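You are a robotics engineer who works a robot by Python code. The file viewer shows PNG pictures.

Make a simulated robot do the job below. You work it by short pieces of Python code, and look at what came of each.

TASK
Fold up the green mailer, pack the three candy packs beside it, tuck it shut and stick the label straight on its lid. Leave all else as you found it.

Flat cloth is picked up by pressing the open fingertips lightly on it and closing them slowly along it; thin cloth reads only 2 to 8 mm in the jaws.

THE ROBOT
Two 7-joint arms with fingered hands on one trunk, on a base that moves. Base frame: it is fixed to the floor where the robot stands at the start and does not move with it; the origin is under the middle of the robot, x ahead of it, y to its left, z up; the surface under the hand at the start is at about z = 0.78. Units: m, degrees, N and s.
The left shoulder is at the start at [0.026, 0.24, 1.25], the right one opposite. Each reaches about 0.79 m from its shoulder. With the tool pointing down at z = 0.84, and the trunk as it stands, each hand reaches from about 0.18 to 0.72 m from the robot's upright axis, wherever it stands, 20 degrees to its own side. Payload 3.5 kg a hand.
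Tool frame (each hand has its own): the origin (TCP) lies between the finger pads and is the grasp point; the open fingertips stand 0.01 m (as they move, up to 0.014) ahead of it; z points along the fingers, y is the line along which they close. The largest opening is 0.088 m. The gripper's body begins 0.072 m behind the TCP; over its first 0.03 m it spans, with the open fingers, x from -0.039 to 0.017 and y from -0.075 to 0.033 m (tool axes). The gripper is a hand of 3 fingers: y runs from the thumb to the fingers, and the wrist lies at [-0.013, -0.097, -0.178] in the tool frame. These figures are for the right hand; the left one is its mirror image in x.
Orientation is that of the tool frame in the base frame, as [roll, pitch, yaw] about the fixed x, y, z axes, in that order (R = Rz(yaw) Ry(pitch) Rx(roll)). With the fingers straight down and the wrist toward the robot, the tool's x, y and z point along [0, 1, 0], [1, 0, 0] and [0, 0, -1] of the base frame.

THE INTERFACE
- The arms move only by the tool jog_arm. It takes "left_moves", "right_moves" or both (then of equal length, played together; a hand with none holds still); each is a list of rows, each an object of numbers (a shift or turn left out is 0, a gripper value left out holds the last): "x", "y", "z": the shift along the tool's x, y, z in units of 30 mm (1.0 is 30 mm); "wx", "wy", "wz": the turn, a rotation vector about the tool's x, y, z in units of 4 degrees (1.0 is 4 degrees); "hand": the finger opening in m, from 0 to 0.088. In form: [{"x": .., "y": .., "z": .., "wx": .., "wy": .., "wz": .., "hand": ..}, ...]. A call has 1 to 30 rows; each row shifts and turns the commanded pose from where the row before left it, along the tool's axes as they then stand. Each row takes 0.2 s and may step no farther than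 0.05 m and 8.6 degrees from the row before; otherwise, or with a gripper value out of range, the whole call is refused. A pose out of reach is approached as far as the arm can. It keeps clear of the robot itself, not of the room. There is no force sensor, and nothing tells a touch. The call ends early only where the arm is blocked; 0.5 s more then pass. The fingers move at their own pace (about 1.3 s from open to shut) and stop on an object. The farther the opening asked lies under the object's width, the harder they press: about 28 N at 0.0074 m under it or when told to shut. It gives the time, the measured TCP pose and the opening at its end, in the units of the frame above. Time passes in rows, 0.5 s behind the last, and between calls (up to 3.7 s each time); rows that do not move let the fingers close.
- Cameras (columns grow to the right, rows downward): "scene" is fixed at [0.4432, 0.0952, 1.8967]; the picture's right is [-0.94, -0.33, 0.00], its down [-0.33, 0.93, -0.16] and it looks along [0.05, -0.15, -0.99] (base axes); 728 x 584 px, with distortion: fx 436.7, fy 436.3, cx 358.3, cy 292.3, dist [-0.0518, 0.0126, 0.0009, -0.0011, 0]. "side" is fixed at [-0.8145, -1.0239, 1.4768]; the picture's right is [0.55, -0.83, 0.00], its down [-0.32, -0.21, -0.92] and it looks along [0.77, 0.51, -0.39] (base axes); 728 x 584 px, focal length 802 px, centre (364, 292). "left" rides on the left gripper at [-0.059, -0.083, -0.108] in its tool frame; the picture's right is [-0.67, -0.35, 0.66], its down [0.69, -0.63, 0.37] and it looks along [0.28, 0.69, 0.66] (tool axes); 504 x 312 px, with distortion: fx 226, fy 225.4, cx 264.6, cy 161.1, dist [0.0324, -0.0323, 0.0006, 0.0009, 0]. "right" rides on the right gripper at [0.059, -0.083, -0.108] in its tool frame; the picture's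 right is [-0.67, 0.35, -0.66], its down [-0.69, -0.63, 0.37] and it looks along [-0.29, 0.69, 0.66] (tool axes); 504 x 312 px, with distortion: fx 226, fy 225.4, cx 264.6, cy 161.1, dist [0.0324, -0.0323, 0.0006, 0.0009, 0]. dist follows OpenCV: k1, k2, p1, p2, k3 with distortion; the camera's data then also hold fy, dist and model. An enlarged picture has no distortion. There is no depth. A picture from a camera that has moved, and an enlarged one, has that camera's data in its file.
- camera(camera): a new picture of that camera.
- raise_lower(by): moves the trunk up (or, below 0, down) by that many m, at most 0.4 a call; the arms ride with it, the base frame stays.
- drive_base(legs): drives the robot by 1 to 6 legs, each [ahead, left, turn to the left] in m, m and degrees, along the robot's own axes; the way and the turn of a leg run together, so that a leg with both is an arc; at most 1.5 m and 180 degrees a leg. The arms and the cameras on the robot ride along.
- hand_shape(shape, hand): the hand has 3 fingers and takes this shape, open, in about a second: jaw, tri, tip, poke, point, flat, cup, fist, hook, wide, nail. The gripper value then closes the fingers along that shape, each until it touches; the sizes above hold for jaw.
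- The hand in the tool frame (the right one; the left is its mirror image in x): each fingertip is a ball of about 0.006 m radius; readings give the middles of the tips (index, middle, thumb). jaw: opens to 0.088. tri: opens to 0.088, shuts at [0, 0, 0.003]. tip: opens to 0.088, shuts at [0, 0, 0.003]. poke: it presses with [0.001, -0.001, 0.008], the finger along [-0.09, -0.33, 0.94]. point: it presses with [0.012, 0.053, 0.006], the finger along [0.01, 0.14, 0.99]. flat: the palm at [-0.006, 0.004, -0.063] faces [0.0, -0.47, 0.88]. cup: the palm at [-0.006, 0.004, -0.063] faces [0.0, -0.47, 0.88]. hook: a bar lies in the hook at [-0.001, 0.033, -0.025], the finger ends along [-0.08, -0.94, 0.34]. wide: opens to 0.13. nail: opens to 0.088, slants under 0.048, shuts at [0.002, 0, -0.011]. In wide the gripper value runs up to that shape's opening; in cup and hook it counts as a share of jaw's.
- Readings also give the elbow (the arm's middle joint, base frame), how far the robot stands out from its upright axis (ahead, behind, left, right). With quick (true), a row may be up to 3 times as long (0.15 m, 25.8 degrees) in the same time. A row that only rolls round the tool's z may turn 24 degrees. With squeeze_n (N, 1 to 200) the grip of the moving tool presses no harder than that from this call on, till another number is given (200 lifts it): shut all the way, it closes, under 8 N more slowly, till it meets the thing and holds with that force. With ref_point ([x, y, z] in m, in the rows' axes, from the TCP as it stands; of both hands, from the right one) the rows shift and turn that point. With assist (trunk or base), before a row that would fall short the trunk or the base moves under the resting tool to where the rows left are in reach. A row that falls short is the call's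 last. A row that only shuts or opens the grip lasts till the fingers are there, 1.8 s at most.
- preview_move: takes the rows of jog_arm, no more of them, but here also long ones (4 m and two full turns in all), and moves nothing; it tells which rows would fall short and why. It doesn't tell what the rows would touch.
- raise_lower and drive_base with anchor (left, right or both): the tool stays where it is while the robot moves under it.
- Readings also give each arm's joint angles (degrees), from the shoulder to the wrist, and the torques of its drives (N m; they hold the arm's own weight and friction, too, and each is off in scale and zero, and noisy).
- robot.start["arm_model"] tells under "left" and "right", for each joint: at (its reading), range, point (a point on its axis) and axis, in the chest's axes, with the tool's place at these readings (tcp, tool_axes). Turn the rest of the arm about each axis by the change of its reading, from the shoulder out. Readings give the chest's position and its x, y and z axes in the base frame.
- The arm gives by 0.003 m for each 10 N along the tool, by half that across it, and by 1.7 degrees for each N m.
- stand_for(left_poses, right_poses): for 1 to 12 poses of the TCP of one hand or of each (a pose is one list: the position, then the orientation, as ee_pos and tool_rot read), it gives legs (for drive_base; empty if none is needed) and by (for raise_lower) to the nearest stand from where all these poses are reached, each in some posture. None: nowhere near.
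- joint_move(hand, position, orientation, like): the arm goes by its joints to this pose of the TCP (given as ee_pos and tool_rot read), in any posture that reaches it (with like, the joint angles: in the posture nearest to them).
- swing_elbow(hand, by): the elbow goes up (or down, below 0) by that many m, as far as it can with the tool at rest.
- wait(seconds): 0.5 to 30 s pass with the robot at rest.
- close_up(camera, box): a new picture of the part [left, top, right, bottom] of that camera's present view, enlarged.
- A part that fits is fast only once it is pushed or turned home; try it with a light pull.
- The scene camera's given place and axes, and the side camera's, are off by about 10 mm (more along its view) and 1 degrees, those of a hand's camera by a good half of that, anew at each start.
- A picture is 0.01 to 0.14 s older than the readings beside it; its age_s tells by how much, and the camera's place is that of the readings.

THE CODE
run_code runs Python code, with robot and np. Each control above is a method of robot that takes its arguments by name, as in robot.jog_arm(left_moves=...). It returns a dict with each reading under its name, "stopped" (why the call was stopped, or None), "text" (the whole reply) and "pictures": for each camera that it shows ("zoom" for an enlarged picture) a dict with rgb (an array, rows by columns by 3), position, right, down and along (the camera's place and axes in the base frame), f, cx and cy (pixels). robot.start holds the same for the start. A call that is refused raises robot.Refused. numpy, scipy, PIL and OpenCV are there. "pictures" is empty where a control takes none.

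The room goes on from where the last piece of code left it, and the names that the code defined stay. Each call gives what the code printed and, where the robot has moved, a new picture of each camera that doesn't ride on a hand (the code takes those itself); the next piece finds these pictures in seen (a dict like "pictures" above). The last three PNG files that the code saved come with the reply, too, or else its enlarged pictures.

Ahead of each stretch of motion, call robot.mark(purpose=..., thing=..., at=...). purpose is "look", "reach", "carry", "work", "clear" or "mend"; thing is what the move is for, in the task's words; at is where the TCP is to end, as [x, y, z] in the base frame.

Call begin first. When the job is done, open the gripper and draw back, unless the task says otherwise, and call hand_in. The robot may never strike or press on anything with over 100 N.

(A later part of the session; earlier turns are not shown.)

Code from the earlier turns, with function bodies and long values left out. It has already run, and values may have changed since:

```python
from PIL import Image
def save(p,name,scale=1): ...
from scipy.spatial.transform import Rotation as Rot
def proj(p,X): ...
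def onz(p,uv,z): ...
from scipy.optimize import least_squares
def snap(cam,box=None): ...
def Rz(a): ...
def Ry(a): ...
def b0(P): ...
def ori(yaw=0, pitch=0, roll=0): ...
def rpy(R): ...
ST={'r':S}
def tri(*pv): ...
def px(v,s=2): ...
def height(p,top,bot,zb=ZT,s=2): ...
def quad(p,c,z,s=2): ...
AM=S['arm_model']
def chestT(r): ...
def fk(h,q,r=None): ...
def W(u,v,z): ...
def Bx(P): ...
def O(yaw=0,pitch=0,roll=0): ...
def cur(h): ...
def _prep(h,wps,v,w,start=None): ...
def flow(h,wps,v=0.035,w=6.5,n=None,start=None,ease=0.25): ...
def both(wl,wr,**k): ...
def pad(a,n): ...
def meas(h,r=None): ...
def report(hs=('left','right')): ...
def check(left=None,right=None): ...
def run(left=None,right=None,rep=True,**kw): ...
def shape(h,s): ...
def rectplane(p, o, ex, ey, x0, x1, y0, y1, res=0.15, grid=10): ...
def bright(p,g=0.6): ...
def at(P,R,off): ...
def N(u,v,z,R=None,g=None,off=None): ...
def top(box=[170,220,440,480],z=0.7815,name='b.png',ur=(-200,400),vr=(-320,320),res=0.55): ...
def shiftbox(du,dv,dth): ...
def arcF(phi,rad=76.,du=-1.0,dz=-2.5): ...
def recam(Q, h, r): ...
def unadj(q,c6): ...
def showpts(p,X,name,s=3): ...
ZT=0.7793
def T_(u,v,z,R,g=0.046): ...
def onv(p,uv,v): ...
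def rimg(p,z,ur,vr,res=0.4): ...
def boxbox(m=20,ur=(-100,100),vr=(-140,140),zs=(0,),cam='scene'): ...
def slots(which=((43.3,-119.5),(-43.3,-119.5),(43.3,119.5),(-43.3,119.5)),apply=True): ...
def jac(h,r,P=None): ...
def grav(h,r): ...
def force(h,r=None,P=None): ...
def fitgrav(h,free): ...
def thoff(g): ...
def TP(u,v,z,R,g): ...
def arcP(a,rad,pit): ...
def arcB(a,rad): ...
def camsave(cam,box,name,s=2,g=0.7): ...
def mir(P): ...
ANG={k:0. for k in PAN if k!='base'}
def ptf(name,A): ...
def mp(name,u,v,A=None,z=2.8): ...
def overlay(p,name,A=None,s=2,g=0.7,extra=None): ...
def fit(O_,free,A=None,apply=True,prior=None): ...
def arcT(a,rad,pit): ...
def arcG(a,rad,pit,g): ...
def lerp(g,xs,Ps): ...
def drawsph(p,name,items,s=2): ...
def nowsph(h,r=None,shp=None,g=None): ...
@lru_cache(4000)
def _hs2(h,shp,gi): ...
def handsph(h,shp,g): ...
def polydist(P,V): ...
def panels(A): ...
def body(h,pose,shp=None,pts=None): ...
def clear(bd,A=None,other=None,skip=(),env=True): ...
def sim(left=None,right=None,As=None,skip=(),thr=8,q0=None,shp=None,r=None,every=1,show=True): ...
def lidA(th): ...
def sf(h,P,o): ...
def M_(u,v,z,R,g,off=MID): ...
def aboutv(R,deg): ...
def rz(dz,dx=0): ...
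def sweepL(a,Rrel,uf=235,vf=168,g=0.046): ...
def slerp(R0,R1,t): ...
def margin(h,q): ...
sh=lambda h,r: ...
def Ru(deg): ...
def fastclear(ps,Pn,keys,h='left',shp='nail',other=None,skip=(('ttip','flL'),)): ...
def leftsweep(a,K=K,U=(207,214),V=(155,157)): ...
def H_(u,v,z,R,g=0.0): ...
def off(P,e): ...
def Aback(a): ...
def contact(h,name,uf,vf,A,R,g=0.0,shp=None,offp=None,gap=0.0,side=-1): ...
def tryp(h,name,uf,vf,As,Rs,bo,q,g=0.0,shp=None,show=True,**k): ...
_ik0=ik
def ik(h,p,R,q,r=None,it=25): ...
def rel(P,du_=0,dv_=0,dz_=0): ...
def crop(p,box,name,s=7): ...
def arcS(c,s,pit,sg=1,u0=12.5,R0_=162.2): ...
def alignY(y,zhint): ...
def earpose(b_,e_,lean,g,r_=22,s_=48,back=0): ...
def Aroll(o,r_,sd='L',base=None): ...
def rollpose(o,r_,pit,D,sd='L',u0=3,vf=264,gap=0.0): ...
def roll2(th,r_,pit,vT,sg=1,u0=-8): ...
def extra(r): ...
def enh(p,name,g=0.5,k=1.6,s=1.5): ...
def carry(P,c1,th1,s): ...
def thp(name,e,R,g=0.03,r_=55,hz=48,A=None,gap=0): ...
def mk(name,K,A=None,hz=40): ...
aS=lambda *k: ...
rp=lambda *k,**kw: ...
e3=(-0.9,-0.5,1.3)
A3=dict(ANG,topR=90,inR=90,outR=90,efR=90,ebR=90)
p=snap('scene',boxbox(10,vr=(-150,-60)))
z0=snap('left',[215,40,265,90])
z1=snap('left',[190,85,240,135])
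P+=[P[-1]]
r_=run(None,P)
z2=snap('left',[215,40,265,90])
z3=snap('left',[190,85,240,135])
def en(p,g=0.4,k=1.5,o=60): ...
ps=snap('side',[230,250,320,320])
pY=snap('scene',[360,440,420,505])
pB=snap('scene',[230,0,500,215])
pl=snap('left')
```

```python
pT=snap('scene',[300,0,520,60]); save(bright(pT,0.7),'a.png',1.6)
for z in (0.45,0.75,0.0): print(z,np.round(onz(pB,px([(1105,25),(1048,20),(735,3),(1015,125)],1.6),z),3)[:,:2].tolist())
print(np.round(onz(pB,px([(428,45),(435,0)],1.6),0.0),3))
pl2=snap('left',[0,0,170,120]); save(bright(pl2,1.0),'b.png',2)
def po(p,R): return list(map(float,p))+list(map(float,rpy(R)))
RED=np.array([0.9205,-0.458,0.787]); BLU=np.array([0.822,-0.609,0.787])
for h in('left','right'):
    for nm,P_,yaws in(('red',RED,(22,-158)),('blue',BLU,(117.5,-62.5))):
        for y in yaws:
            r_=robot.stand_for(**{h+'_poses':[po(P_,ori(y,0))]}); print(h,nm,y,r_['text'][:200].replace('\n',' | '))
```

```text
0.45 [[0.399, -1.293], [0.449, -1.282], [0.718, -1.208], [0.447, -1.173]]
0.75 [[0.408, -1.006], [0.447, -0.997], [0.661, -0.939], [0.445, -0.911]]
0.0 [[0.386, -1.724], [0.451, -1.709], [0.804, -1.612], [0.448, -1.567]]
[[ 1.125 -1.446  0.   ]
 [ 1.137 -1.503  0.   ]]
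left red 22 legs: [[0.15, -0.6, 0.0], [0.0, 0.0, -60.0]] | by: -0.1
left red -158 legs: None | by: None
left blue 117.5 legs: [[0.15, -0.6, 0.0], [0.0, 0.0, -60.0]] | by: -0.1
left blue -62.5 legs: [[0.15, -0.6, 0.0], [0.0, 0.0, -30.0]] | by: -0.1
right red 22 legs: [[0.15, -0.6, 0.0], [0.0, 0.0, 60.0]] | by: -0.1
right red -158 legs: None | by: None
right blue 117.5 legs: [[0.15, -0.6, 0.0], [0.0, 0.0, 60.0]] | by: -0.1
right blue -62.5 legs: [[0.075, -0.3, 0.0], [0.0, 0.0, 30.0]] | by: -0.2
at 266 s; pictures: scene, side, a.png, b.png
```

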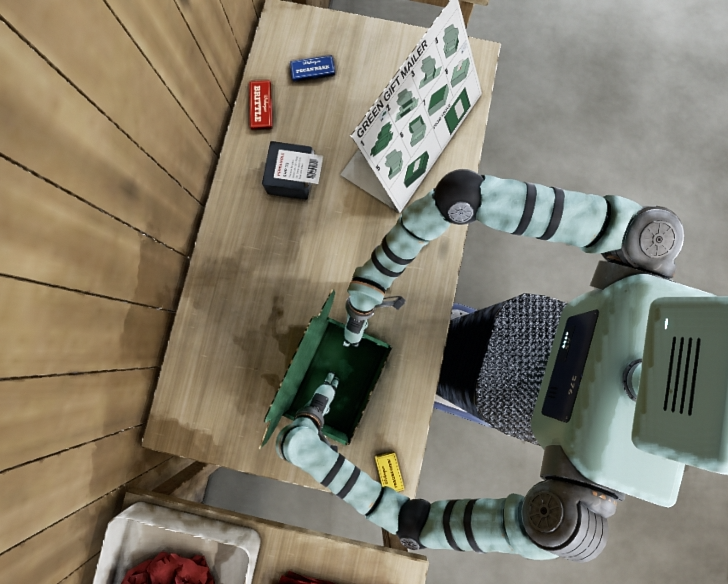

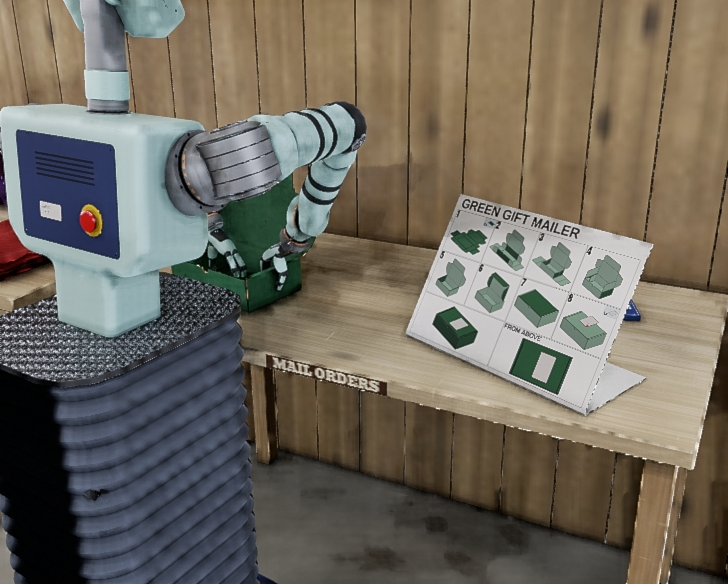

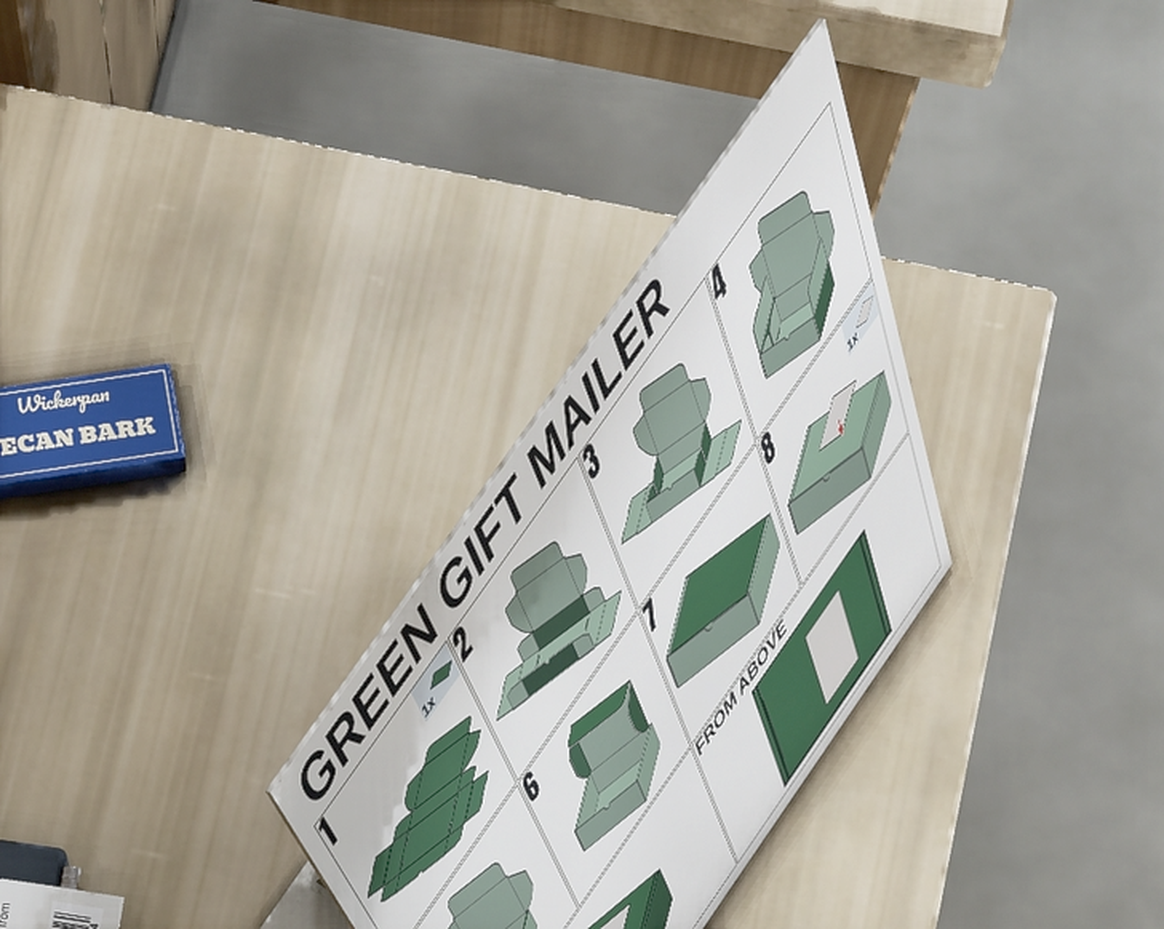

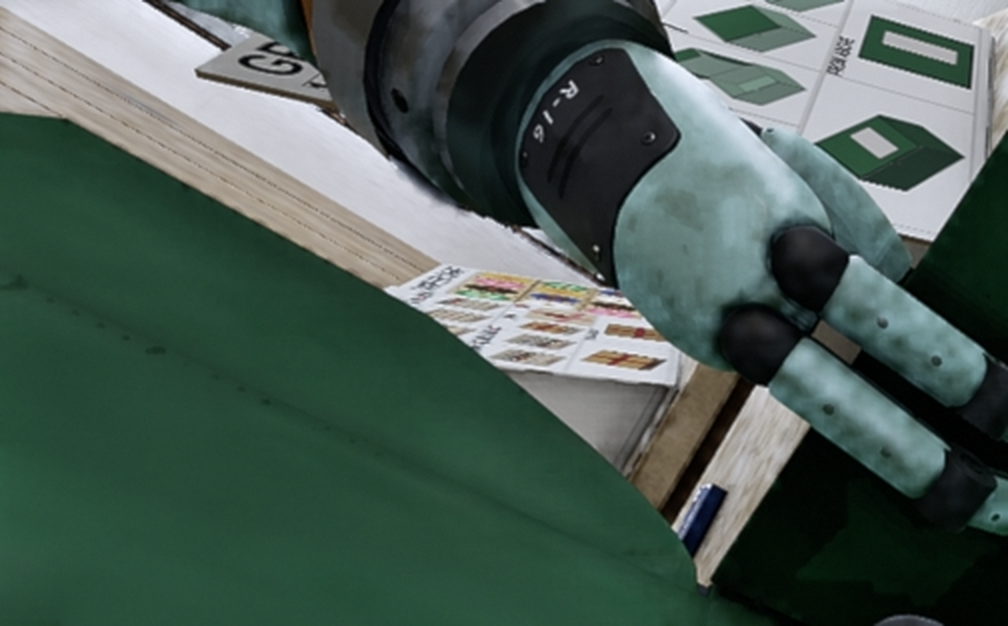

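```python
pS=snap('scene',[420,270,600,460]); save(bright(pS,0.55),'a.png',1.4)
pD=snap('side',[0,200,330,584]); save(bright(pD,0.7),'b.png',1.4)
print(pS['rgb'].shape,pD['rgb'].shape)
print(robot.start['text'][:1800])
```

```text
(581, 728, 3) (584, 728, 3)
time_s: 0.0
left_ee_pos: [0.4028, 0.3267, 0.9832]
left_tool_rot: [-179.9, -0.1, 90.1]
left_gripper_width: 0.0878
left_shape: jaw
left_fingertips: [[-0.0053, 0.0485, 0.0019], [0.0093, 0.0499, 0.0032], [0.0002, -0.0504, 0.0013]]
left_joint angles: [5.8, 41.2, 2.7, 128.6, 68.3, -107.7, 58.3]
left_joint torques: [6.24, 5.86, 3.49, 3.02, -0.05, 0.2, 0.01]
left_elbow: [0.0706, 0.4365, 1.0265]
right_ee_pos: [0.4522, -0.1184, 0.9848]
right_tool_rot: [-179.8, 0.1, 90.0]
right_gripper_width: 0.0878
right_shape: jaw
right_fingertips: [[0.0046, 0.0491, 0.0025], [-0.0094, 0.0502, 0.0025], [0.0001, -0.0497, 0.0009]]
right_joint angles: [21.3, -8.3, -9.1, 118.4, 29.9, -125.2, 52.9]
right_joint torques: [8.71, -2.57, -0.24, 3.42, -0.03, 0.05, 0.1]
right_elbow: [0.1408, -0.1825, 0.9766]
trunk travel left (down, up): [-0.325, 0.129]
robot x, y, heading: [-0.0015, -0.0044, 0.2]
stands out: [0.516, 0.23, 0.515, 0.305]
chest position: [-0.0149, 0.002, 1.2516]
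chest axes: [[0.9989, -0.0001, -0.0473], [0.0, 1.0, -0.0011], [0.0473, 0.0011, 0.9989]]
at 266 s; pictures: a.png, b.png
```

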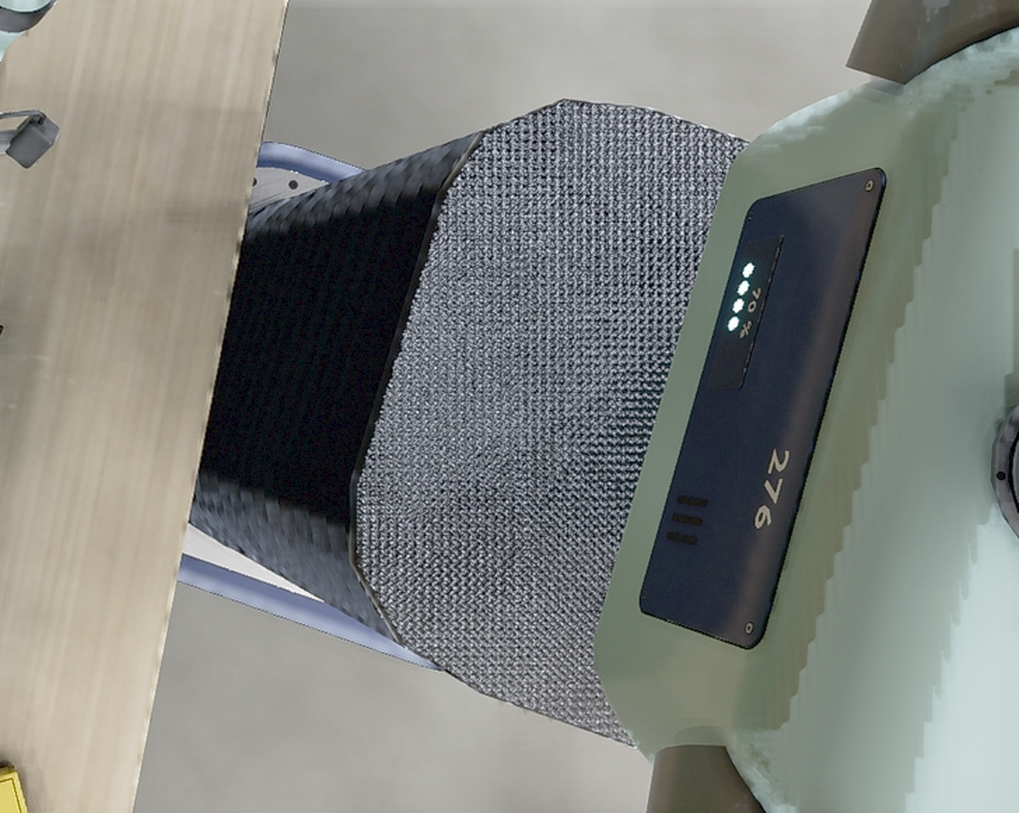

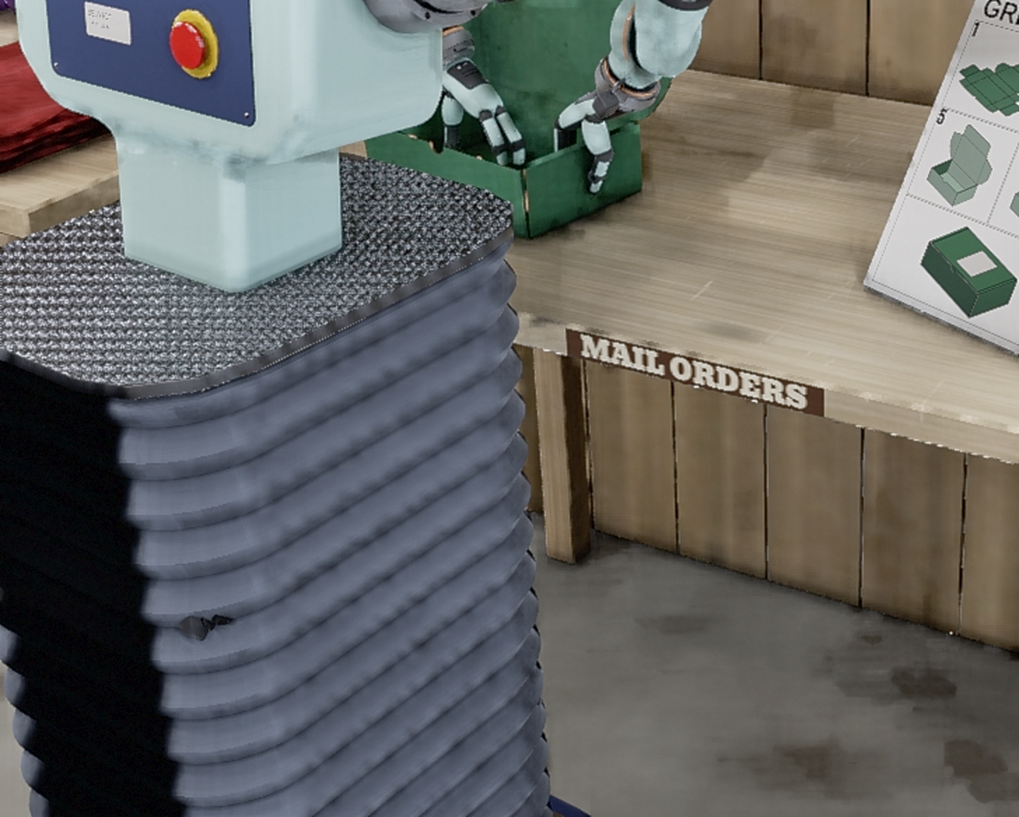

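```python
S_pts=[(742,138),(650,108),(565,100),(483,133),(440,198),(352,490),(352,570),(395,640),(470,690),(625,740)]
D_pts=[(0,352),(60,380),(125,398),(185,393),(240,375),(480,255),(512,228),(510,203),(470,183),(345,155),(118,203),(0,248)]
for z in (0.88,0.90,0.92,0.94):
    print(z); print(' scene',np.round(onz(pS,px(S_pts,1.4),z)[:,:2],3).tolist()); print(' side ',np.round(onz(pD,px(D_pts,1.4),z)[:,:2],3).tolist())
print('base ring',np.round(onz(pS,px([(262,142),(300,147),(360,170),(180,582),(420,668)],1.4),0.2)[:,:2],3).tolist())
```

```text
0.88
 scene [[0.013, -0.172], [0.066, -0.172], [0.113, -0.161], [0.151, -0.128], [0.164, -0.085], [0.164, 0.084], [0.152, 0.125], [0.119, 0.153], [0.073, 0.165], [-0.013, 0.163]]
 side  [[-0.17, 0.102], [-0.173, 0.025], [-0.165, -0.038], [-0.136, -0.068], [-0.097, -0.08], [0.159, -0.082], [0.217, -0.067], [0.26, -0.027], [0.277, 0.038], [0.266, 0.192], [0.067, 0.276], [-0.053, 0.277]]
0.9
 scene [[0.021, -0.167], [0.074, -0.167], [0.119, -0.156], [0.157, -0.124], [0.169, -0.082], [0.17, 0.085], [0.157, 0.125], [0.125, 0.152], [0.08, 0.164], [-0.004, 0.162]]
 side  [[-0.191, 0.064], [-0.194, -0.01], [-0.186, -0.071], [-0.159, -0.1], [-0.12, -0.112], [0.126, -0.114], [0.183, -0.099], [0.224, -0.06], [0.241, 0.002], [0.23, 0.151], [0.038, 0.233], [-0.078, 0.233]]
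0.92
 scene [[0.03, -0.162], [0.081, -0.162], [0.126, -0.151], [0.163, -0.119], [0.175, -0.078], [0.175, 0.085], [0.163, 0.124], [0.132, 0.151], [0.088, 0.163], [0.005, 0.161]]
 side  [[-0.213, 0.027], [-0.216, -0.045], [-0.208, -0.104], [-0.182, -0.132], [-0.144, -0.143], [0.094, -0.146], [0.148, -0.131], [0.188, -0.094], [0.204, -0.033], [0.194, 0.111], [0.008, 0.189], [-0.103, 0.189]]
0.94
 scene [[0.038, -0.157], [0.088, -0.156], [0.132, -0.146], [0.168, -0.115], [0.18, -0.074], [0.18, 0.085], [0.169, 0.124], [0.138, 0.15], [0.095, 0.161], [0.014, 0.159]]
 side  [[-0.234, -0.011], [-0.237, -0.081], [-0.229, -0.137], [-0.204, -0.164], [-0.168, -0.175], [0.061, -0.177], [0.114, -0.163], [0.152, -0.127], [0.168, -0.069], [0.158, 0.07], [-0.021, 0.145], [-0.129, 0.146]]
base ring [[0.152, -0.203], [0.117, -0.209], [0.058, -0.207], [0.104, 0.205], [-0.123, 0.207]]
at 266 s; pictures: none, as the robot has not moved
```

```python
pR=snap('scene',[238,72,290,134]); save(bright(pR,0.7),'a.png',1.4)
pBl=snap('scene',[284,46,342,92]); save(bright(pBl,0.6),'b.png',1.4)
prr=snap('right'); save(bright(prr,0.8),'c.png',2.2)
```

```text
at 266 s; pictures: a.png, b.png, c.png
```

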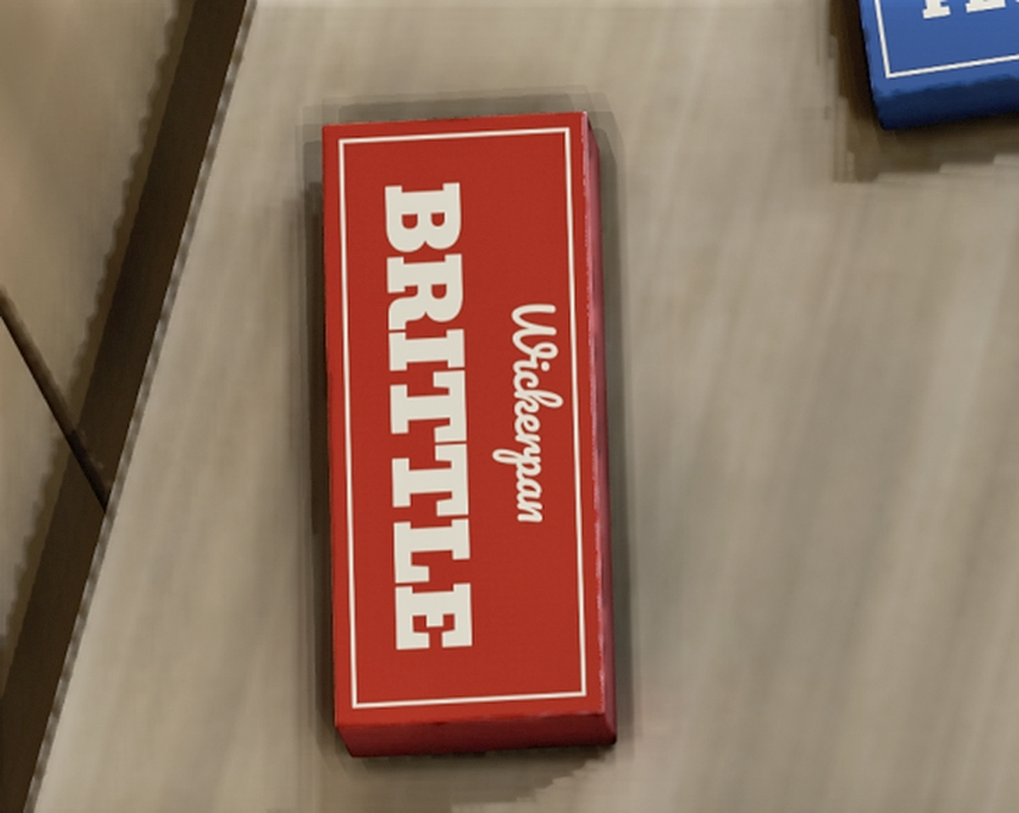

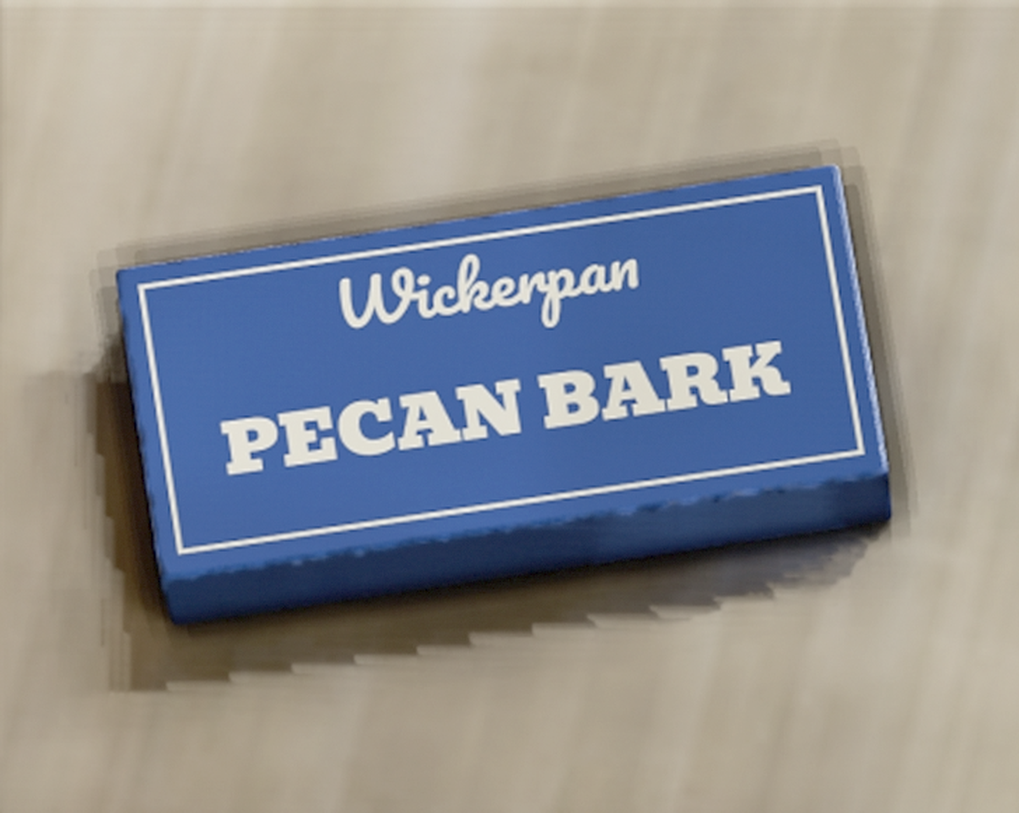

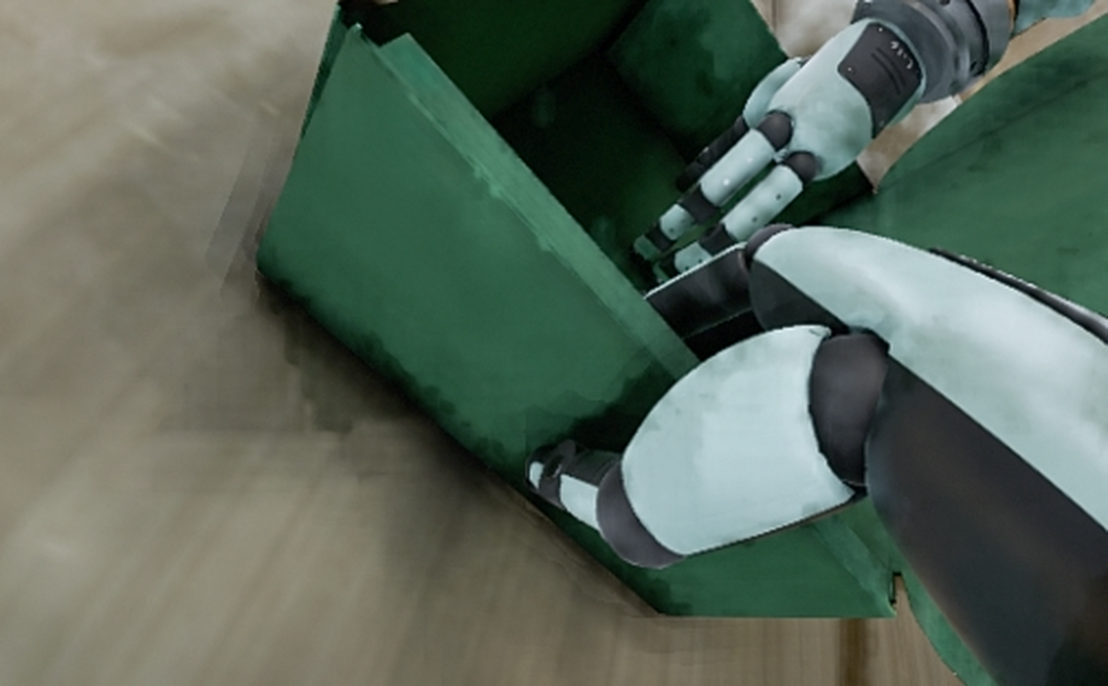

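```python
def fitpack(p,s,obs,x0):
    def cor(x,a,b,t): return np.array([x[0],x[1],ZT])+Rz(x[2])@np.array([a*x[3]/2,b*x[4]/2,t*x[5]])/1000
    def rs(x): return np.concatenate([(proj(p,[cor(x,*k)])[0]-px(uv,s))/p['f']*1200 for k,uv in obs])
    so=least_squares(rs,x0,x_scale=[1e-3,1e-3,1,1,1,1]); print(np.round(so.x,4),np.round(np.abs(so.fun).max(),2)); return so.x
def guess(p,s,uvs,x0):
    out=[]
    for uv,t in uvs:
        P=onz(p,px([uv],s),ZT+t*x0[5]/1000)[0]; l=Rz(-x0[2])@(P-[x0[0],x0[1],0]); out.append(((np.sign(l[0]),np.sign(l[1]),t),uv))
    return out
x0=[0.9205,-0.458,112,141,58,15]
PKR=fitpack(pR,1.4,guess(pR,1.4,[((322,126),1),((587,111),1),((604,712),1),((335,725),1),((352,757),0),((617,744),0),((599,148),0)],x0),x0)
x0=[0.822,-0.609,27.5,120,56,15]
PKB=fitpack(pBl,1.4,guess(pBl,1.4,[((116,270),1),((838,164),1),((886,472),1),((160,580),1),((173,626),0),((892,519),0)],x0),x0)
x0=[0.276,0.351,123,90,50,15]
PKY=fitpack(pY,1.3,guess(pY,1.3,[((305,208),1),((527,149),1),((637,573),1),((303,186),0),((520,129),0)],x0),x0)
```

```text
[  0.9199  -0.4586 112.0053 140.0203  57.7982  13.3034] 0.22
[  0.8215  -0.6114  27.8632 120.1682  55.8342  12.1849] 0.25
[  0.2755   0.3511 123.2617  89.4207  49.2123  19.2897] 0.18
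at 266 s; pictures: none, as the robot has not moved
```

```python
N_=np.array([0.99315,0.11689]); T2=np.array([-0.11689,0.99315]); E0=np.array([0.188,0.415])
def dt(d,t): return E0+d*N_+t*T2
def todt(p): return (np.array(p)[...,:2]-E0)@np.c_[N_,T2]
def standr(xy,hd,z=1.1915):
    cx=np.interp(z,[1.1915,1.2516],[0.002,-0.0135]); bow=np.interp(z,[1.1915,1.2516],[5.4,2.7])
    Rc=Rz(hd)@Ry(bow); return {'chest position':np.r_[xy,z]+Rz(hd)@np.array([cx,0,0]),'chest axes':Rc.T}
print(np.round(standr((0,0),0)['chest axes'],3))
def swiv(pts):
    S,E,Wp=pts[1],pts[3],pts[5]; a=(Wp-S)/np.linalg.norm(Wp-S); up=np.array([0,0,1.])-a*a[2]; up/=np.linalg.norm(up); e=E-S
    return np.degrees(np.arctan2(e@np.cross(a,up),e@up))   # 0 = elbow straight up, + = to the right of the arm
rng=np.random.default_rng(0)
def sols(h,p,R,r,n=24):
    out=[]; lo,hi=np.array(AM[h]['range']).T
    for _ in range(n):
        q0=np.array([rng.uniform(-40,150),rng.uniform(0,120),rng.uniform(-140,100),rng.uniform(30,80),rng.uniform(-120,120),rng.uniform(-130,60),rng.uniform(-120,120)])
        q,e,pts=_ik0(h,p,R,q0,r,60)
        if e<1e-3: out.append((swiv(pts),q,pts))
    return sorted(out,key=lambda s:s[0])
def envc(h,pose,pts,A=None,skip=()): return clear(body(h,pose,'jaw',pts),A,None,list(skip)+[('*','table')])[0]
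hd=96.7; xy=dt(-0.20,-0.87); r=standr(xy,hd); print(xy)
for nm,p_,R_ in [('red',np.array([0.9199,-0.4586,0.789]),ori(22,0)),('blue',np.array([0.8215,-0.6114,0.789]),ori(-62.1,0)),('blue2',np.array([0.8215,-0.6114,0.789]),ori(117.9,0)),('box90',W(5,-55,15),O(90,0)),('box0',W(15,-35,15),O(0,0))]:
    print(nm)
    for s,q,pts in sols('right',p_,R_,r,30)[::2]:
        print('  sw %.0f'%s,np.round(q).astype(int).tolist(),'elbow',np.round(pts[3],2),envc('right',(p_,R_,0.07),pts,ANG,[('*','base')]))
```

```text
[[ 0.996  0.    -0.094]
 [ 0.     1.     0.   ]
 [ 0.094  0.     0.996]]
[ 0.0910643 -0.4724185]
red
  sw -179 [-9, 42, 111, 46, 41, -71, -20] elbow [ 0.55 -0.45  0.99] (-35.0, 'fore', 'card')
  sw -154 [0, 47, 131, 45, 24, -73, -30] elbow [ 0.57 -0.41  1.  ] (-38.7, 'fore', 'card')
  sw -134 [5, 53, 146, 45, 10, -73, -39] elbow [ 0.58 -0.39  1.02] (-42.3, 'fore', 'card')
  sw -134 [5, 53, 146, 45, 10, -73, -39] elbow [ 0.58 -0.39  1.02] (-42.3, 'fore', 'card')
  sw -62 [5, 78, -146, 45, -47, -54, -72] elbow [ 0.62 -0.38  1.11] (24.0, 'fore', 'card')
  sw -45 [-4, 83, -122, 46, -62, -46, -79] elbow [ 0.62 -0.4   1.13] (45.9, 'fore', 'card')
  sw -17 [-28, 85, -74, 46, -89, -32, -84] elbow [ 0.63 -0.44  1.15] (63.4, 'upper', 'card')
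  sw 50 [-50, 64, 8, 45, -46, 20, 148] elbow [ 0.6  -0.53  1.13] (46.4, 'upper', 'card')
  sw 115 [-35, 44, 60, 46, 80, -48, -3] elbow [ 0.56 -0.54  1.04] (-34.7, 'fore', 'card')
  sw 152 [-20, 40, 89, 46, 58, -63, -10] elbow [ 0.55 -0.49  1.  ] (-33.2, 'fore', 'card')
  sw 161 [-17, 40, 96, 46, -162, 66, 131] elbow [ 0.55 -0.48  1.  ] (-33.5, 'fore', 'card')
  sw 174 [-12, 41, 106, 46, 46, -69, -17] elbow [ 0.55 -0.46  0.99] (-34.3, 'fore', 'card')
blue
  sw -176 [-4, 27, 116, 73, -3, -89, 71] elbow [ 0.49 -0.44  0.94] (-33.6, 'fore', 'card')
  sw -135 [14, 43, 146, 72, -36, -67, 42] elbow [ 0.54 -0.35  0.98] (-31.9, 'fore', 'card')
  sw -134 [14, 44, 146, 72, -36, -67, 42] elbow [ 0.54 -0.35  0.98] (-31.9, 'fore', 'card')
  sw -55 [14, 86, -146, 72, 62, 14, -168] elbow [ 0.62 -0.36  1.15] (47.9, 'fore', 'card')
  sw -54 [13, 87, -144, 72, -113, -13, 21] elbow [ 0.62 -0.36  1.15] (49.9, 'fore', 'card')
  sw -49 [8, 89, -135, 72, 48, 10, -156] elbow [ 0.63 -0.37  1.16] (56.9, 'fore', 'card')
  sw -40 [169, 130, 72, 60, -7, 12, -107] elbow [ 0.61 -0.41  1.17] (60.5, 'fore', 'card')
  sw -36 [-11, 93, -106, 73, 162, -7, 89] elbow [ 0.63 -0.4   1.18] (73.4, 'fore', 'card')
  sw -30 [-25, 94, -88, 73, 132, -10, 116] elbow [ 0.63 -0.42  1.19] (80.1, 'fore', 'card')
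  sw 63 [-63, 49, 27, 72, 70, -72, 135] elbow [ 0.55 -0.61  1.14] (38.3, 'fore', 'card')
  sw 141 [-28, 23, 83, 73, 29, -98, 101] elbow [ 0.48 -0.55  0.97] (-32.3, 'fore', 'card')
  sw 164 [-15, 23, 101, 73, 136, 95, -152] elbow [ 0.48 -0.5   0.94] (-32.9, 'fore', 'card')
blue2
box90
  sw -173 [31, 10, 38, 78, 29, -81, 3] elbow [ 0.36 -0.24  0.93] (15.5, 'ttip', 'inR')
  sw -141 [46, -2, 67, 79, 13, -80, -20] elbow [ 0.29 -0.2   0.96] (15.5, 'ttip', 'inR')
  sw -63 [90, 11, 145, 78, -27, -52, -84] elbow [ 0.28 -0.09  1.15] (15.5, 'ttip', 'inR')
  sw 40 [79, 68, -122, 79, -152, 19, -85] elbow [ 0.52 -0.16  1.19] (15.5, 'ttip', 'inR')
  sw 60 [60, 72, -91, 79, -142, 29, -117] elbow [ 0.55 -0.19  1.15] (15.0, 'fore', 'flR')
  sw 77 [45, 69, -65, 79, 57, -39, 65] elbow [ 0.56 -0.22  1.11] (12.3, 'fore', 'flR')
  sw 104 [28, 58, -31, 78, 56, -54, 49] elbow [ 0.54 -0.25  1.04] (14.2, 'fore', 'flR')
  sw 122 [23, 47, -13, 78, 53, -63, 40] elbow [ 0.52 -0.26  1.  ] (15.5, 'ttip', 'inR')
  sw 130 [22, 43, -7, 77, 51, -66, 36] elbow [ 0.5  -0.26  0.98] (15.5, 'ttip', 'inR')
  sw 147 [22, 33, 6, 77, 46, -72, 27] elbow [ 0.47 -0.27  0.96] (15.5, 'ttip', 'inR')
  sw 159 [23, 25, 16, 78, 41, -76, 20] elbow [ 0.43 -0.26  0.94] (15.5, 'ttip', 'inR')
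  sw 177 [27, 15, 30, 78, 34, -80, 9] elbow [ 0.39 -0.25  0.93] (15.5, 'ttip', 'inR')
box0
  sw -164 [53, 12, 37, 41, -20, -100, 117] elbow [ 0.33 -0.15  1.01] (13.8, 'middle', 'back')
  sw -164 [53, 12, 38, 41, -21, -100, 117] elbow [ 0.33 -0.15  1.01] (13.8, 'middle', 'back')
  sw -139 [60, 6, 63, 41, -48, -90, 108] elbow [ 0.3  -0.14  1.03] (13.8, 'middle', 'back')
  sw -84 [78, 6, 118, 41, -110, -65, 103] elbow [ 0.28 -0.11  1.09] (13.8, 'middle', 'back')
  sw -56 [84, 13, 146, 41, 4, 58, -100] elbow [ 0.29 -0.09  1.12] (13.8, 'middle', 'back')
  sw -56 [84, 13, 146, 41, 4, 58, -100] elbow [ 0.29 -0.09  1.12] (13.8, 'middle', 'back')
  sw 63 [70, 44, -96, 41, 98, -91, 151] elbow [ 0.42 -0.11  1.11] (13.8, 'middle', 'back')
  sw 105 [56, 39, -50, 41, 67, -107, 149] elbow [ 0.43 -0.14  1.06] (13.8, 'middle', 'back')
  sw 121 [53, 35, -34, 40, 163, 110, -106] elbow [ 0.42 -0.14  1.05] (13.8, 'middle', 'back')
  sw 162 [50, 22, 6, 40, 15, -110, 131] elbow [ 0.37 -0.15  1.02] (13.8, 'middle', 'back')
  sw 173 [50, 18, 16, 40, 3, -107, 126] elbow [ 0.36 -0.15  1.01] (13.8, 'middle', 'back')
at 266 s; pictures: none, as the robot has not moved
```

```python
PR_=np.array([PKR[0],PKR[1],ZT+0.0105]); RR_=ori(PKR[2]-90,0)
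PB_=np.array([PKB[0],PKB[1],ZT+0.0105]); RB_=ori(PKB[2]-90,0)
up=lambda p,dz:np.array(p)+[0,0,dz]
def track(h,P,q,r,A=None,skip=(),shp='jaw'):
    res=[]; lo,hi=np.array(AM[h]['range']).T
    for ps in P:
        q,e,pts=ik(h,ps[0],ps[1],q,r,40); c=clear(body(h,ps,shp,pts),A,None,list(skip)+[('*','table'),('*','base'),('*','yellow')])
        cc=[x for x in c if x[2]=='card'][0]
        res.append((q.copy(),e,swiv(pts),cc,c[0],np.minimum(q-lo,hi-q).min(),pts))
    return res
def movepose(P,xy0,h0,xy1,h1):
    R=Rz(h1-h0); return (np.r_[xy1,0]+R@(P[0]-np.r_[xy0,0]),R@P[1],P[2])
c0=cur('right'); qn=np.array(ST['r']['right_joint angles'])
TRV=(np.array([0.34,-0.24,1.0]),ori(20,0),0.074)
pth0=flow('right',[(W(1,-123,100),O(90,0),0.03),(np.array([0.41,-0.07,0.96]),ori(60,0),0.05),TRV],start=(c0[0],c0[1],0.03))
r0=track('right',pth0,qn,ST['r']); qT=r0[-1][0]; print('travel',np.round(qT),round(r0[-1][2]),np.round(r0[-1][6][3],2))
def plan(xy,hd):
    s=movepose(TRV,(0,0),0,xy,hd)
    V1=np.array([0.66,-0.17,1.0]); V2=np.array([0.86,-0.36,0.93])
    a=flow('right',[(V1,ori(55,0),0.074),(V2,ori(28,0),0.074),(up(PR_,0.05),RR_,0.074),(PR_,RR_,0.074)],start=s,v=0.045)
    b=flow('right',[(up(PR_,0.06),RR_,0.06),(V2,ori(20,0),0.06),(np.array([0.64,-0.16,0.98]),ori(10,0),0.06),(W(-5,-130,150),O(0,0),0.06),(W(12,-25,110),O(0,0),0.06),(W(12,-25,14),O(0,0),0.06)],start=a[-1],v=0.045)
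    c=flow('right',[(W(12,-25,110),O(0,0),0.07),(W(-5,-130,160),O(-5,0),0.07),(np.array([0.64,-0.2,1.0]),ori(-25,0),0.07),(np.array([0.81,-0.45,0.95]),ori(-55,0),0.07),(up(PB_,0.05),RB_,0.07),(PB_,RB_,0.07)],start=b[-1],v=0.045)
    return a,b,c
for hd in (66,76,86,96.7):
    ph=np.radians(hd-6.7); d=-(0.088*np.cos(ph)+0.07*np.sin(ph)+0.10+0.03)
    for ts in (-0.82,-0.88):
        xy=dt(d,ts+0.24*np.cos(ph)-0.045*np.sin(ph)); r=standr(xy,hd); q=qT; s='hd %.0f ts %.2f xy %s'%(hd,ts,np.round(xy,3))
        for P in plan(xy,hd):
            res=track('right',P,q,r); q=res[-1][0]
            s+='\n    card %.0f maxerr %.0f lim %.0f sw_end %.0f q %s'%(min(x[3][0] for x in res),max(x[1] for x in res)*1000,min(x[5] for x in res),res[-1][2],np.round(q).astype(int).tolist())
        print(s)
```

```text
travel [ 133.   95. -146.  143.   53.  -47.   90.] 59 [ 0.14 -0.5   1.33]
hd 66 ts -0.82 xy [ 0.041 -0.344]
    card -28 maxerr 35 lim 1 sw_end -125 q [10, 76, -50, 25, 163, -32, -33]
    card -14 maxerr 10 lim 1 sw_end 60 q [80, 12, -108, 26, 100, -84, 138]
    card 46 maxerr 15 lim 1 sw_end -18 q [47, 86, -146, 53, 144, -24, 100]
hd 66 ts -0.88 xy [ 0.048 -0.403]
    card -18 maxerr 29 lim 1 sw_end -133 q [26, 69, -62, 11, 163, -37, -31]
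    card 33 maxerr 45 lim 1 sw_end -157 q [88, 6, -144, 25, 136, -72, 132]
    card 68 maxerr 35 lim 1 sw_end -7 q [58, 87, -146, 62, 121, -30, 124]
hd 76 ts -0.82 xy [ 0.054 -0.383]
    card 34 maxerr 116 lim 1 sw_end 110 q [169, 146, -146, 20, 95, -41, -27]
    card 34 maxerr 79 lim 1 sw_end 21 q [86, 17, -144, 32, 132, -73, 138]
    card 57 maxerr 185 lim 1 sw_end 86 q [139, 146, -146, 62, 63, -73, 121]
hd 76 ts -0.88 xy [ 0.061 -0.443]
    card 37 maxerr 43 lim 1 sw_end 39 q [-2, 81, -46, 36, 162, -22, -26]
    card 36 maxerr 437 lim 1 sw_end 42 q [-65, 146, 44, 67, 110, -60, 160]
    card 64 maxerr 413 lim 1 sw_end 44 q [-39, 83, -9, 68, 84, -64, 140]
hd 86 ts -0.82 xy [ 0.07  -0.424]
    card 36 maxerr 94 lim 1 sw_end -72 q [169, 146, -146, 6, 112, -42, -40]
    card 36 maxerr 93 lim 1 sw_end 28 q [83, 28, -135, 35, 125, -75, 143]
    card 70 maxerr 57 lim 1 sw_end -28 q [9, 95, -119, 68, 143, -13, 104]
hd 86 ts -0.88 xy [ 0.077 -0.484]
    card 52 maxerr 164 lim 1 sw_end 99 q [155, 146, -146, 40, 91, -37, -2]
    card 58 maxerr 131 lim 1 sw_end -148 q [81, 24, -133, 25, 130, -78, 137]
    card 70 maxerr 32 lim 1 sw_end -27 q [39, 94, -146, 74, 130, -14, 122]
hd 97 ts -0.82 xy [ 0.09  -0.467]
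    card 65 maxerr 234 lim 1 sw_end 74 q [129, 146, -146, 50, 119, -26, -12]
    card 71 maxerr 198 lim 1 sw_end 18 q [83, 35, -143, 37, 135, -72, 141]
    card 70 maxerr 73 lim 1 sw_end -36 q [-14, 93, -103, 72, 162, -8, 89]
hd 97 ts -0.88 xy [ 0.097 -0.527]
    card 70 maxerr 211 lim 1 sw_end 78 q [131, 146, -146, 55, 97, -26, 11]
    card 71 maxerr 171 lim 1 sw_end -87 q [66, 34, -65, 25, 71, -94, 141]
    card -43 maxerr 26 lim 1 sw_end 123 q [-36, 27, 65, 79, 44, -105, 122]
at 266 s; pictures: none, as the robot has not moved
```

```python
def summ(res): return 'card %.0f env %s err %.0f lim %.0f j4 %.0f j2 %.0f dq %.0f sw %s q %s'%(min(x[3][0] for x in res),min(x[4] for x in res),max(x[1] for x in res)*1000,min(x[5] for x in res),min(x[0][3] for x in res),max(x[0][1] for x in res),max(np.abs(b[0]-a[0]).max() for a,b in zip(res,res[1:])),[int(x[2]) for x in res[::4]+res[-1:]],np.round(res[-1][0]).astype(int).tolist())
TRV=(np.array([0.47,-0.12,0.90]),ori(78,0),0.074)
pth0=flow('right',[(W(1,-123,100),O(90,0),0.03),TRV],start=(c0[0],c0[1],0.03))
r0=track('right',pth0,qn,ST['r']); qT=r0[-1][0]; print('travel',summ(r0),np.round(r0[-1][6][3],2))
def plan(xy,hd,TRV):
    s=movepose(TRV,(0,0),0,xy,hd); y0=np.degrees(np.arctan2(s[1][1,1],s[1][0,1]))
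    V0=np.array([0.50,-0.06,0.90]); V1=np.array([0.72,-0.16,0.91]); V2=np.array([0.87,-0.34,0.90])
    a=flow('right',[(V0,ori(y0-40,0),0.074),(V1,ori(70,0),0.074),(V2,ori(35,0),0.074),(up(PR_,0.05),RR_,0.074),(PR_,RR_,0.074)],start=s,v=0.045)
    b=flow('right',[(up(PR_,0.06),RR_,0.06),(V2,ori(22,0),0.06),(V1,ori(22,0),0.06),(W(20,-200,125),O(15,0),0.06),(W(12,-25,110),O(0,0),0.06),(W(12,-25,14),O(0,0),0.06)],start=a[-1],v=0.045)
    c=flow('right',[(W(12,-25,110),O(0,0),0.07),(W(20,-200,125),O(-10,0),0.07),(V1,ori(-25,0),0.07),(np.array([0.83,-0.42,0.90]),ori(-50,0),0.07),(up(PB_,0.05),RB_,0.07),(PB_,RB_,0.07)],start=b[-1],v=0.045)
    return a,b,c
def stand(hd,ts,mg=0.03):
    ph=np.radians(hd-6.7); d=-(0.088*np.cos(ph)+0.07*np.sin(ph)+0.10+mg); return dt(d,ts+0.24*np.cos(ph)-0.045*np.sin(ph))
for hd in (76,86,96.7):
    for ts in (-0.84,):
        xy=stand(hd,ts); r=standr(xy,hd); q=qT; print('hd %.0f ts %.2f xy %s'%(hd,ts,np.round(xy,3)))
        for P in plan(xy,hd,TRV):
            res=track('right',P,q,r); q=res[-1][0]; print('   ',summ(res))
```

```text
travel card 127 env (126.7, 'wrist', 'card') err 0 lim 16 j4 77 j2 50 dq 6 sw [38, 37, 39, 39] q [108, 50, -131, 98, -7, 19, 87] [ 0.32 -0.35  1.29]
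hd 76 ts -0.84 xy [ 0.056 -0.403]
    card 13 env (13.2, 'fore', 'card') err 0 lim 1 j4 27 j2 111 dq 22 sw [40, 40, 41, 44, 39, 13, -29, -37] q [26, 76, -146, 27, 75, 42, 96]
    card 49 env (40.5, 'ttip', 'disp') err 133 lim 1 j4 6 j2 109 dq 89 sw [-30, 0, 29, 45, 43, 59, 60, 62, -112] q [75, 10, -98, 6, 96, -83, 129]
    card 66 env (42.4, 'ttip', 'disp') err 49 lim 1 j4 24 j2 118 dq 29 sw [67, 68, 23, 30, 37, 39, 37, 20, -11, -23] q [42, 91, -146, 64, 139, -18, 108]
hd 86 ts -0.84 xy [ 0.072 -0.444]
    card 35 env (34.8, 'fore', 'card') err 1 lim 1 j4 40 j2 125 dq 44 sw [40, 40, 43, 49, 39, 31, -26, -45] q [20, 81, -146, 40, 91, 45, 83]
    card 62 env (40.5, 'ttip', 'disp') err 13 lim 1 j4 6 j2 118 dq 54 sw [-40, -11, 18, 38, 61, 71, 43, 44, 47] q [74, 18, -114, 6, 115, -83, 130]
    card 68 env (42.4, 'ttip', 'disp') err 63 lim 1 j4 28 j2 130 dq 14 sw [48, 49, 26, 35, 41, 44, 44, 10, -25, -34] q [29, 92, -143, 70, 162, -10, 90]
hd 97 ts -0.84 xy [ 0.093 -0.487]
    card 68 env (41.6, 'ttip', 'disp') err 226 lim 1 j4 52 j2 146 dq 20 sw [40, 40, 44, 49, 55, 35, 43, 63, 75] q [129, 146, -146, 52, -81, 25, 163]
    card 68 env (40.5, 'ttip', 'disp') err 327 lim 1 j4 54 j2 146 dq 32 sw [71, 57, 12, 3, 7, 35, 38, 35, 31] q [-65, 146, 31, 61, 127, -55, 148]
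    card 84 env (42.4, 'ttip', 'disp') err 297 lim 1 j4 59 j2 146 dq 9 sw [32, 36, 38, 26, 12, 6, -10, -25, -28, -27] q [-23, 95, -87, 75, 124, -12, 126]
at 266 s; pictures: none, as the robot has not moved
```

```python
def iksw(h,p,R,sw,q,r,it=40):
    q=np.array(q,float); lo,hi=np.array(AM[h]['range']).T
    for _ in range(it):
        pp,RR,pts,axs=fk(h,q,r); s0=swiv(pts); ds=((sw-s0+180)%360-180)
        e=np.r_[p-pp,0.25*Rot.from_matrix(R@RR.T).as_rotvec(),0.1*np.radians(ds)]
        if np.linalg.norm(e)<2e-4: break
        J=np.vstack([np.cross(axs,pp-pts).T,0.25*axs.T]); js=np.zeros(7)
        for i in range(4):
            q2=q.copy(); q2[i]+=0.5; js[i]=((swiv(fk(h,q2,r)[2])-s0+180)%360-180)/0.5*0.1
        J=np.vstack([J,js]); dq=J.T@np.linalg.solve(J@J.T+1e-5*np.eye(7),e); dq*=min(1,0.3/np.abs(dq).max())
        q=np.clip(q+np.degrees(dq),lo+1,hi-1); q[3]=max(q[3],14)
    return q,np.linalg.norm(e),pts
for hd in (76,86,96.7):
  for ts in (-0.97,-1.03):
    xy=stand(hd,ts); r=standr(xy,hd,1.25); print('hd %.0f ts %.2f xy %s'%(hd,ts,np.round(xy,3)))
    for nm,p_,R_,q0 in [('red',PR_,RR_,[-30,50,50,45,90,-45,0]),('blue',PB_,RB_,[-40,40,50,70,50,-85,120])]:
        s='   %s'%nm
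        for sw in (50,75,100):
            q,e,pts=iksw('right',p_,R_,sw,q0,r); s+=' | sw%d e%.0f c%.0f %s'%(sw,e*1000,envc('right',(p_,R_,0.07),pts)[0],np.round(q).astype(int).tolist())
        print(s)
```

```text
hd 76 ts -0.97 xy [ 0.071 -0.532]
   red | sw50 e62 c13 [26, 57, -66, 14, 163, -34, -27] | sw75 e7 c28 [22, 60, -38, 14, 130, -29, -21] | sw100 e92 c22 [15, 60, -8, 15, 94, -31, -7]
   blue | sw50 e0 c84 [-7, 79, -39, 61, 84, -71, 150] | sw75 e0 c52 [-15, 68, -10, 60, 70, -84, 146] | sw100 e0 c2 [-15, 56, 12, 60, 56, -94, 140]
hd 76 ts -1.03 xy [ 0.078 -0.592]
   red | sw50 e46 c21 [33, 53, -73, 14, 160, -31, -20] | sw75 e176 c5 [27, 60, -44, 25, 117, -25, -5] | sw100 e132 c25 [24, 58, -17, 16, 87, -29, 3]
   blue | sw50 e0 c89 [7, 79, -53, 61, 88, -75, 155] | sw75 e0 c57 [-5, 69, -21, 60, 75, -89, 153] | sw100 e0 c21 [-7, 57, 3, 60, 60, -99, 147]
hd 86 ts -0.97 xy [ 0.088 -0.573]
   red | sw50 e0 c60 [-1, 72, -41, 32, 124, -17, 6] | sw75 e0 c46 [-6, 66, -13, 31, 96, -25, 14] | sw100 e0 c26 [-6, 59, 11, 32, 77, -32, 13]
   blue | sw50 e0 c95 [-29, 76, -19, 67, 82, -73, 155] | sw75 e0 c61 [-31, 63, 4, 67, 70, -87, 151] | sw100 e0 c11 [-27, 50, 23, 67, 56, -97, 144]
hd 86 ts -1.03 xy [ 0.095 -0.633]
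   red | sw50 e0 c58 [10, 71, -52, 29, 114, -18, 21] | sw75 e0 c46 [5, 66, -24, 29, 90, -26, 25] | sw100 e0 c32 [3, 60, 2, 29, 72, -33, 23]
   blue | sw50 e0 c98 [-15, 79, -32, 67, 87, -76, 161] | sw75 e0 c63 [-22, 67, -5, 66, 75, -91, 158] | sw100 e0 c22 [-21, 53, 15, 66, 61, -103, 152]
hd 97 ts -0.97 xy [ 0.108 -0.616]
   red | sw50 e0 c73 [-24, 71, -20, 42, 98, -14, 32] | sw75 e0 c53 [-25, 62, 5, 42, 80, -25, 31] | sw100 e0 c30 [-23, 54, 26, 42, 67, -34, 25]
   blue | sw50 e0 c103 [-45, 69, -4, 71, 81, -74, 160] | sw75 e0 c65 [-43, 55, 15, 71, 69, -89, 155] | sw100 e0 c20 [-37, 42, 33, 72, 56, -100, 147]
hd 97 ts -1.03 xy [ 0.115 -0.676]
   red | sw50 e0 c74 [-12, 73, -31, 40, 90, -17, 46] | sw75 e0 c55 [-16, 65, -4, 40, 75, -27, 42] | sw100 e0 c33 [-15, 57, 18, 40, 62, -36, 35]
   blue | sw50 e0 c107 [-35, 75, -13, 71, 86, -78, 165] | sw75 e0 c71 [-36, 61, 8, 71, 75, -93, 162] | sw100 e0 c25 [-31, 47, 26, 71, 61, -105, 155]
at 266 s; pictures: none, as the robot has not moved
```

```python
pL=snap('side',[560,400,728,584]); save(bright(pL,0.7),'a.png',1.4)
pBs=snap('side',[180,480,340,584]); save(bright(pBs,0.7),'b.png',1.4)
```

```text
at 266 s; pictures: a.png, b.png
```

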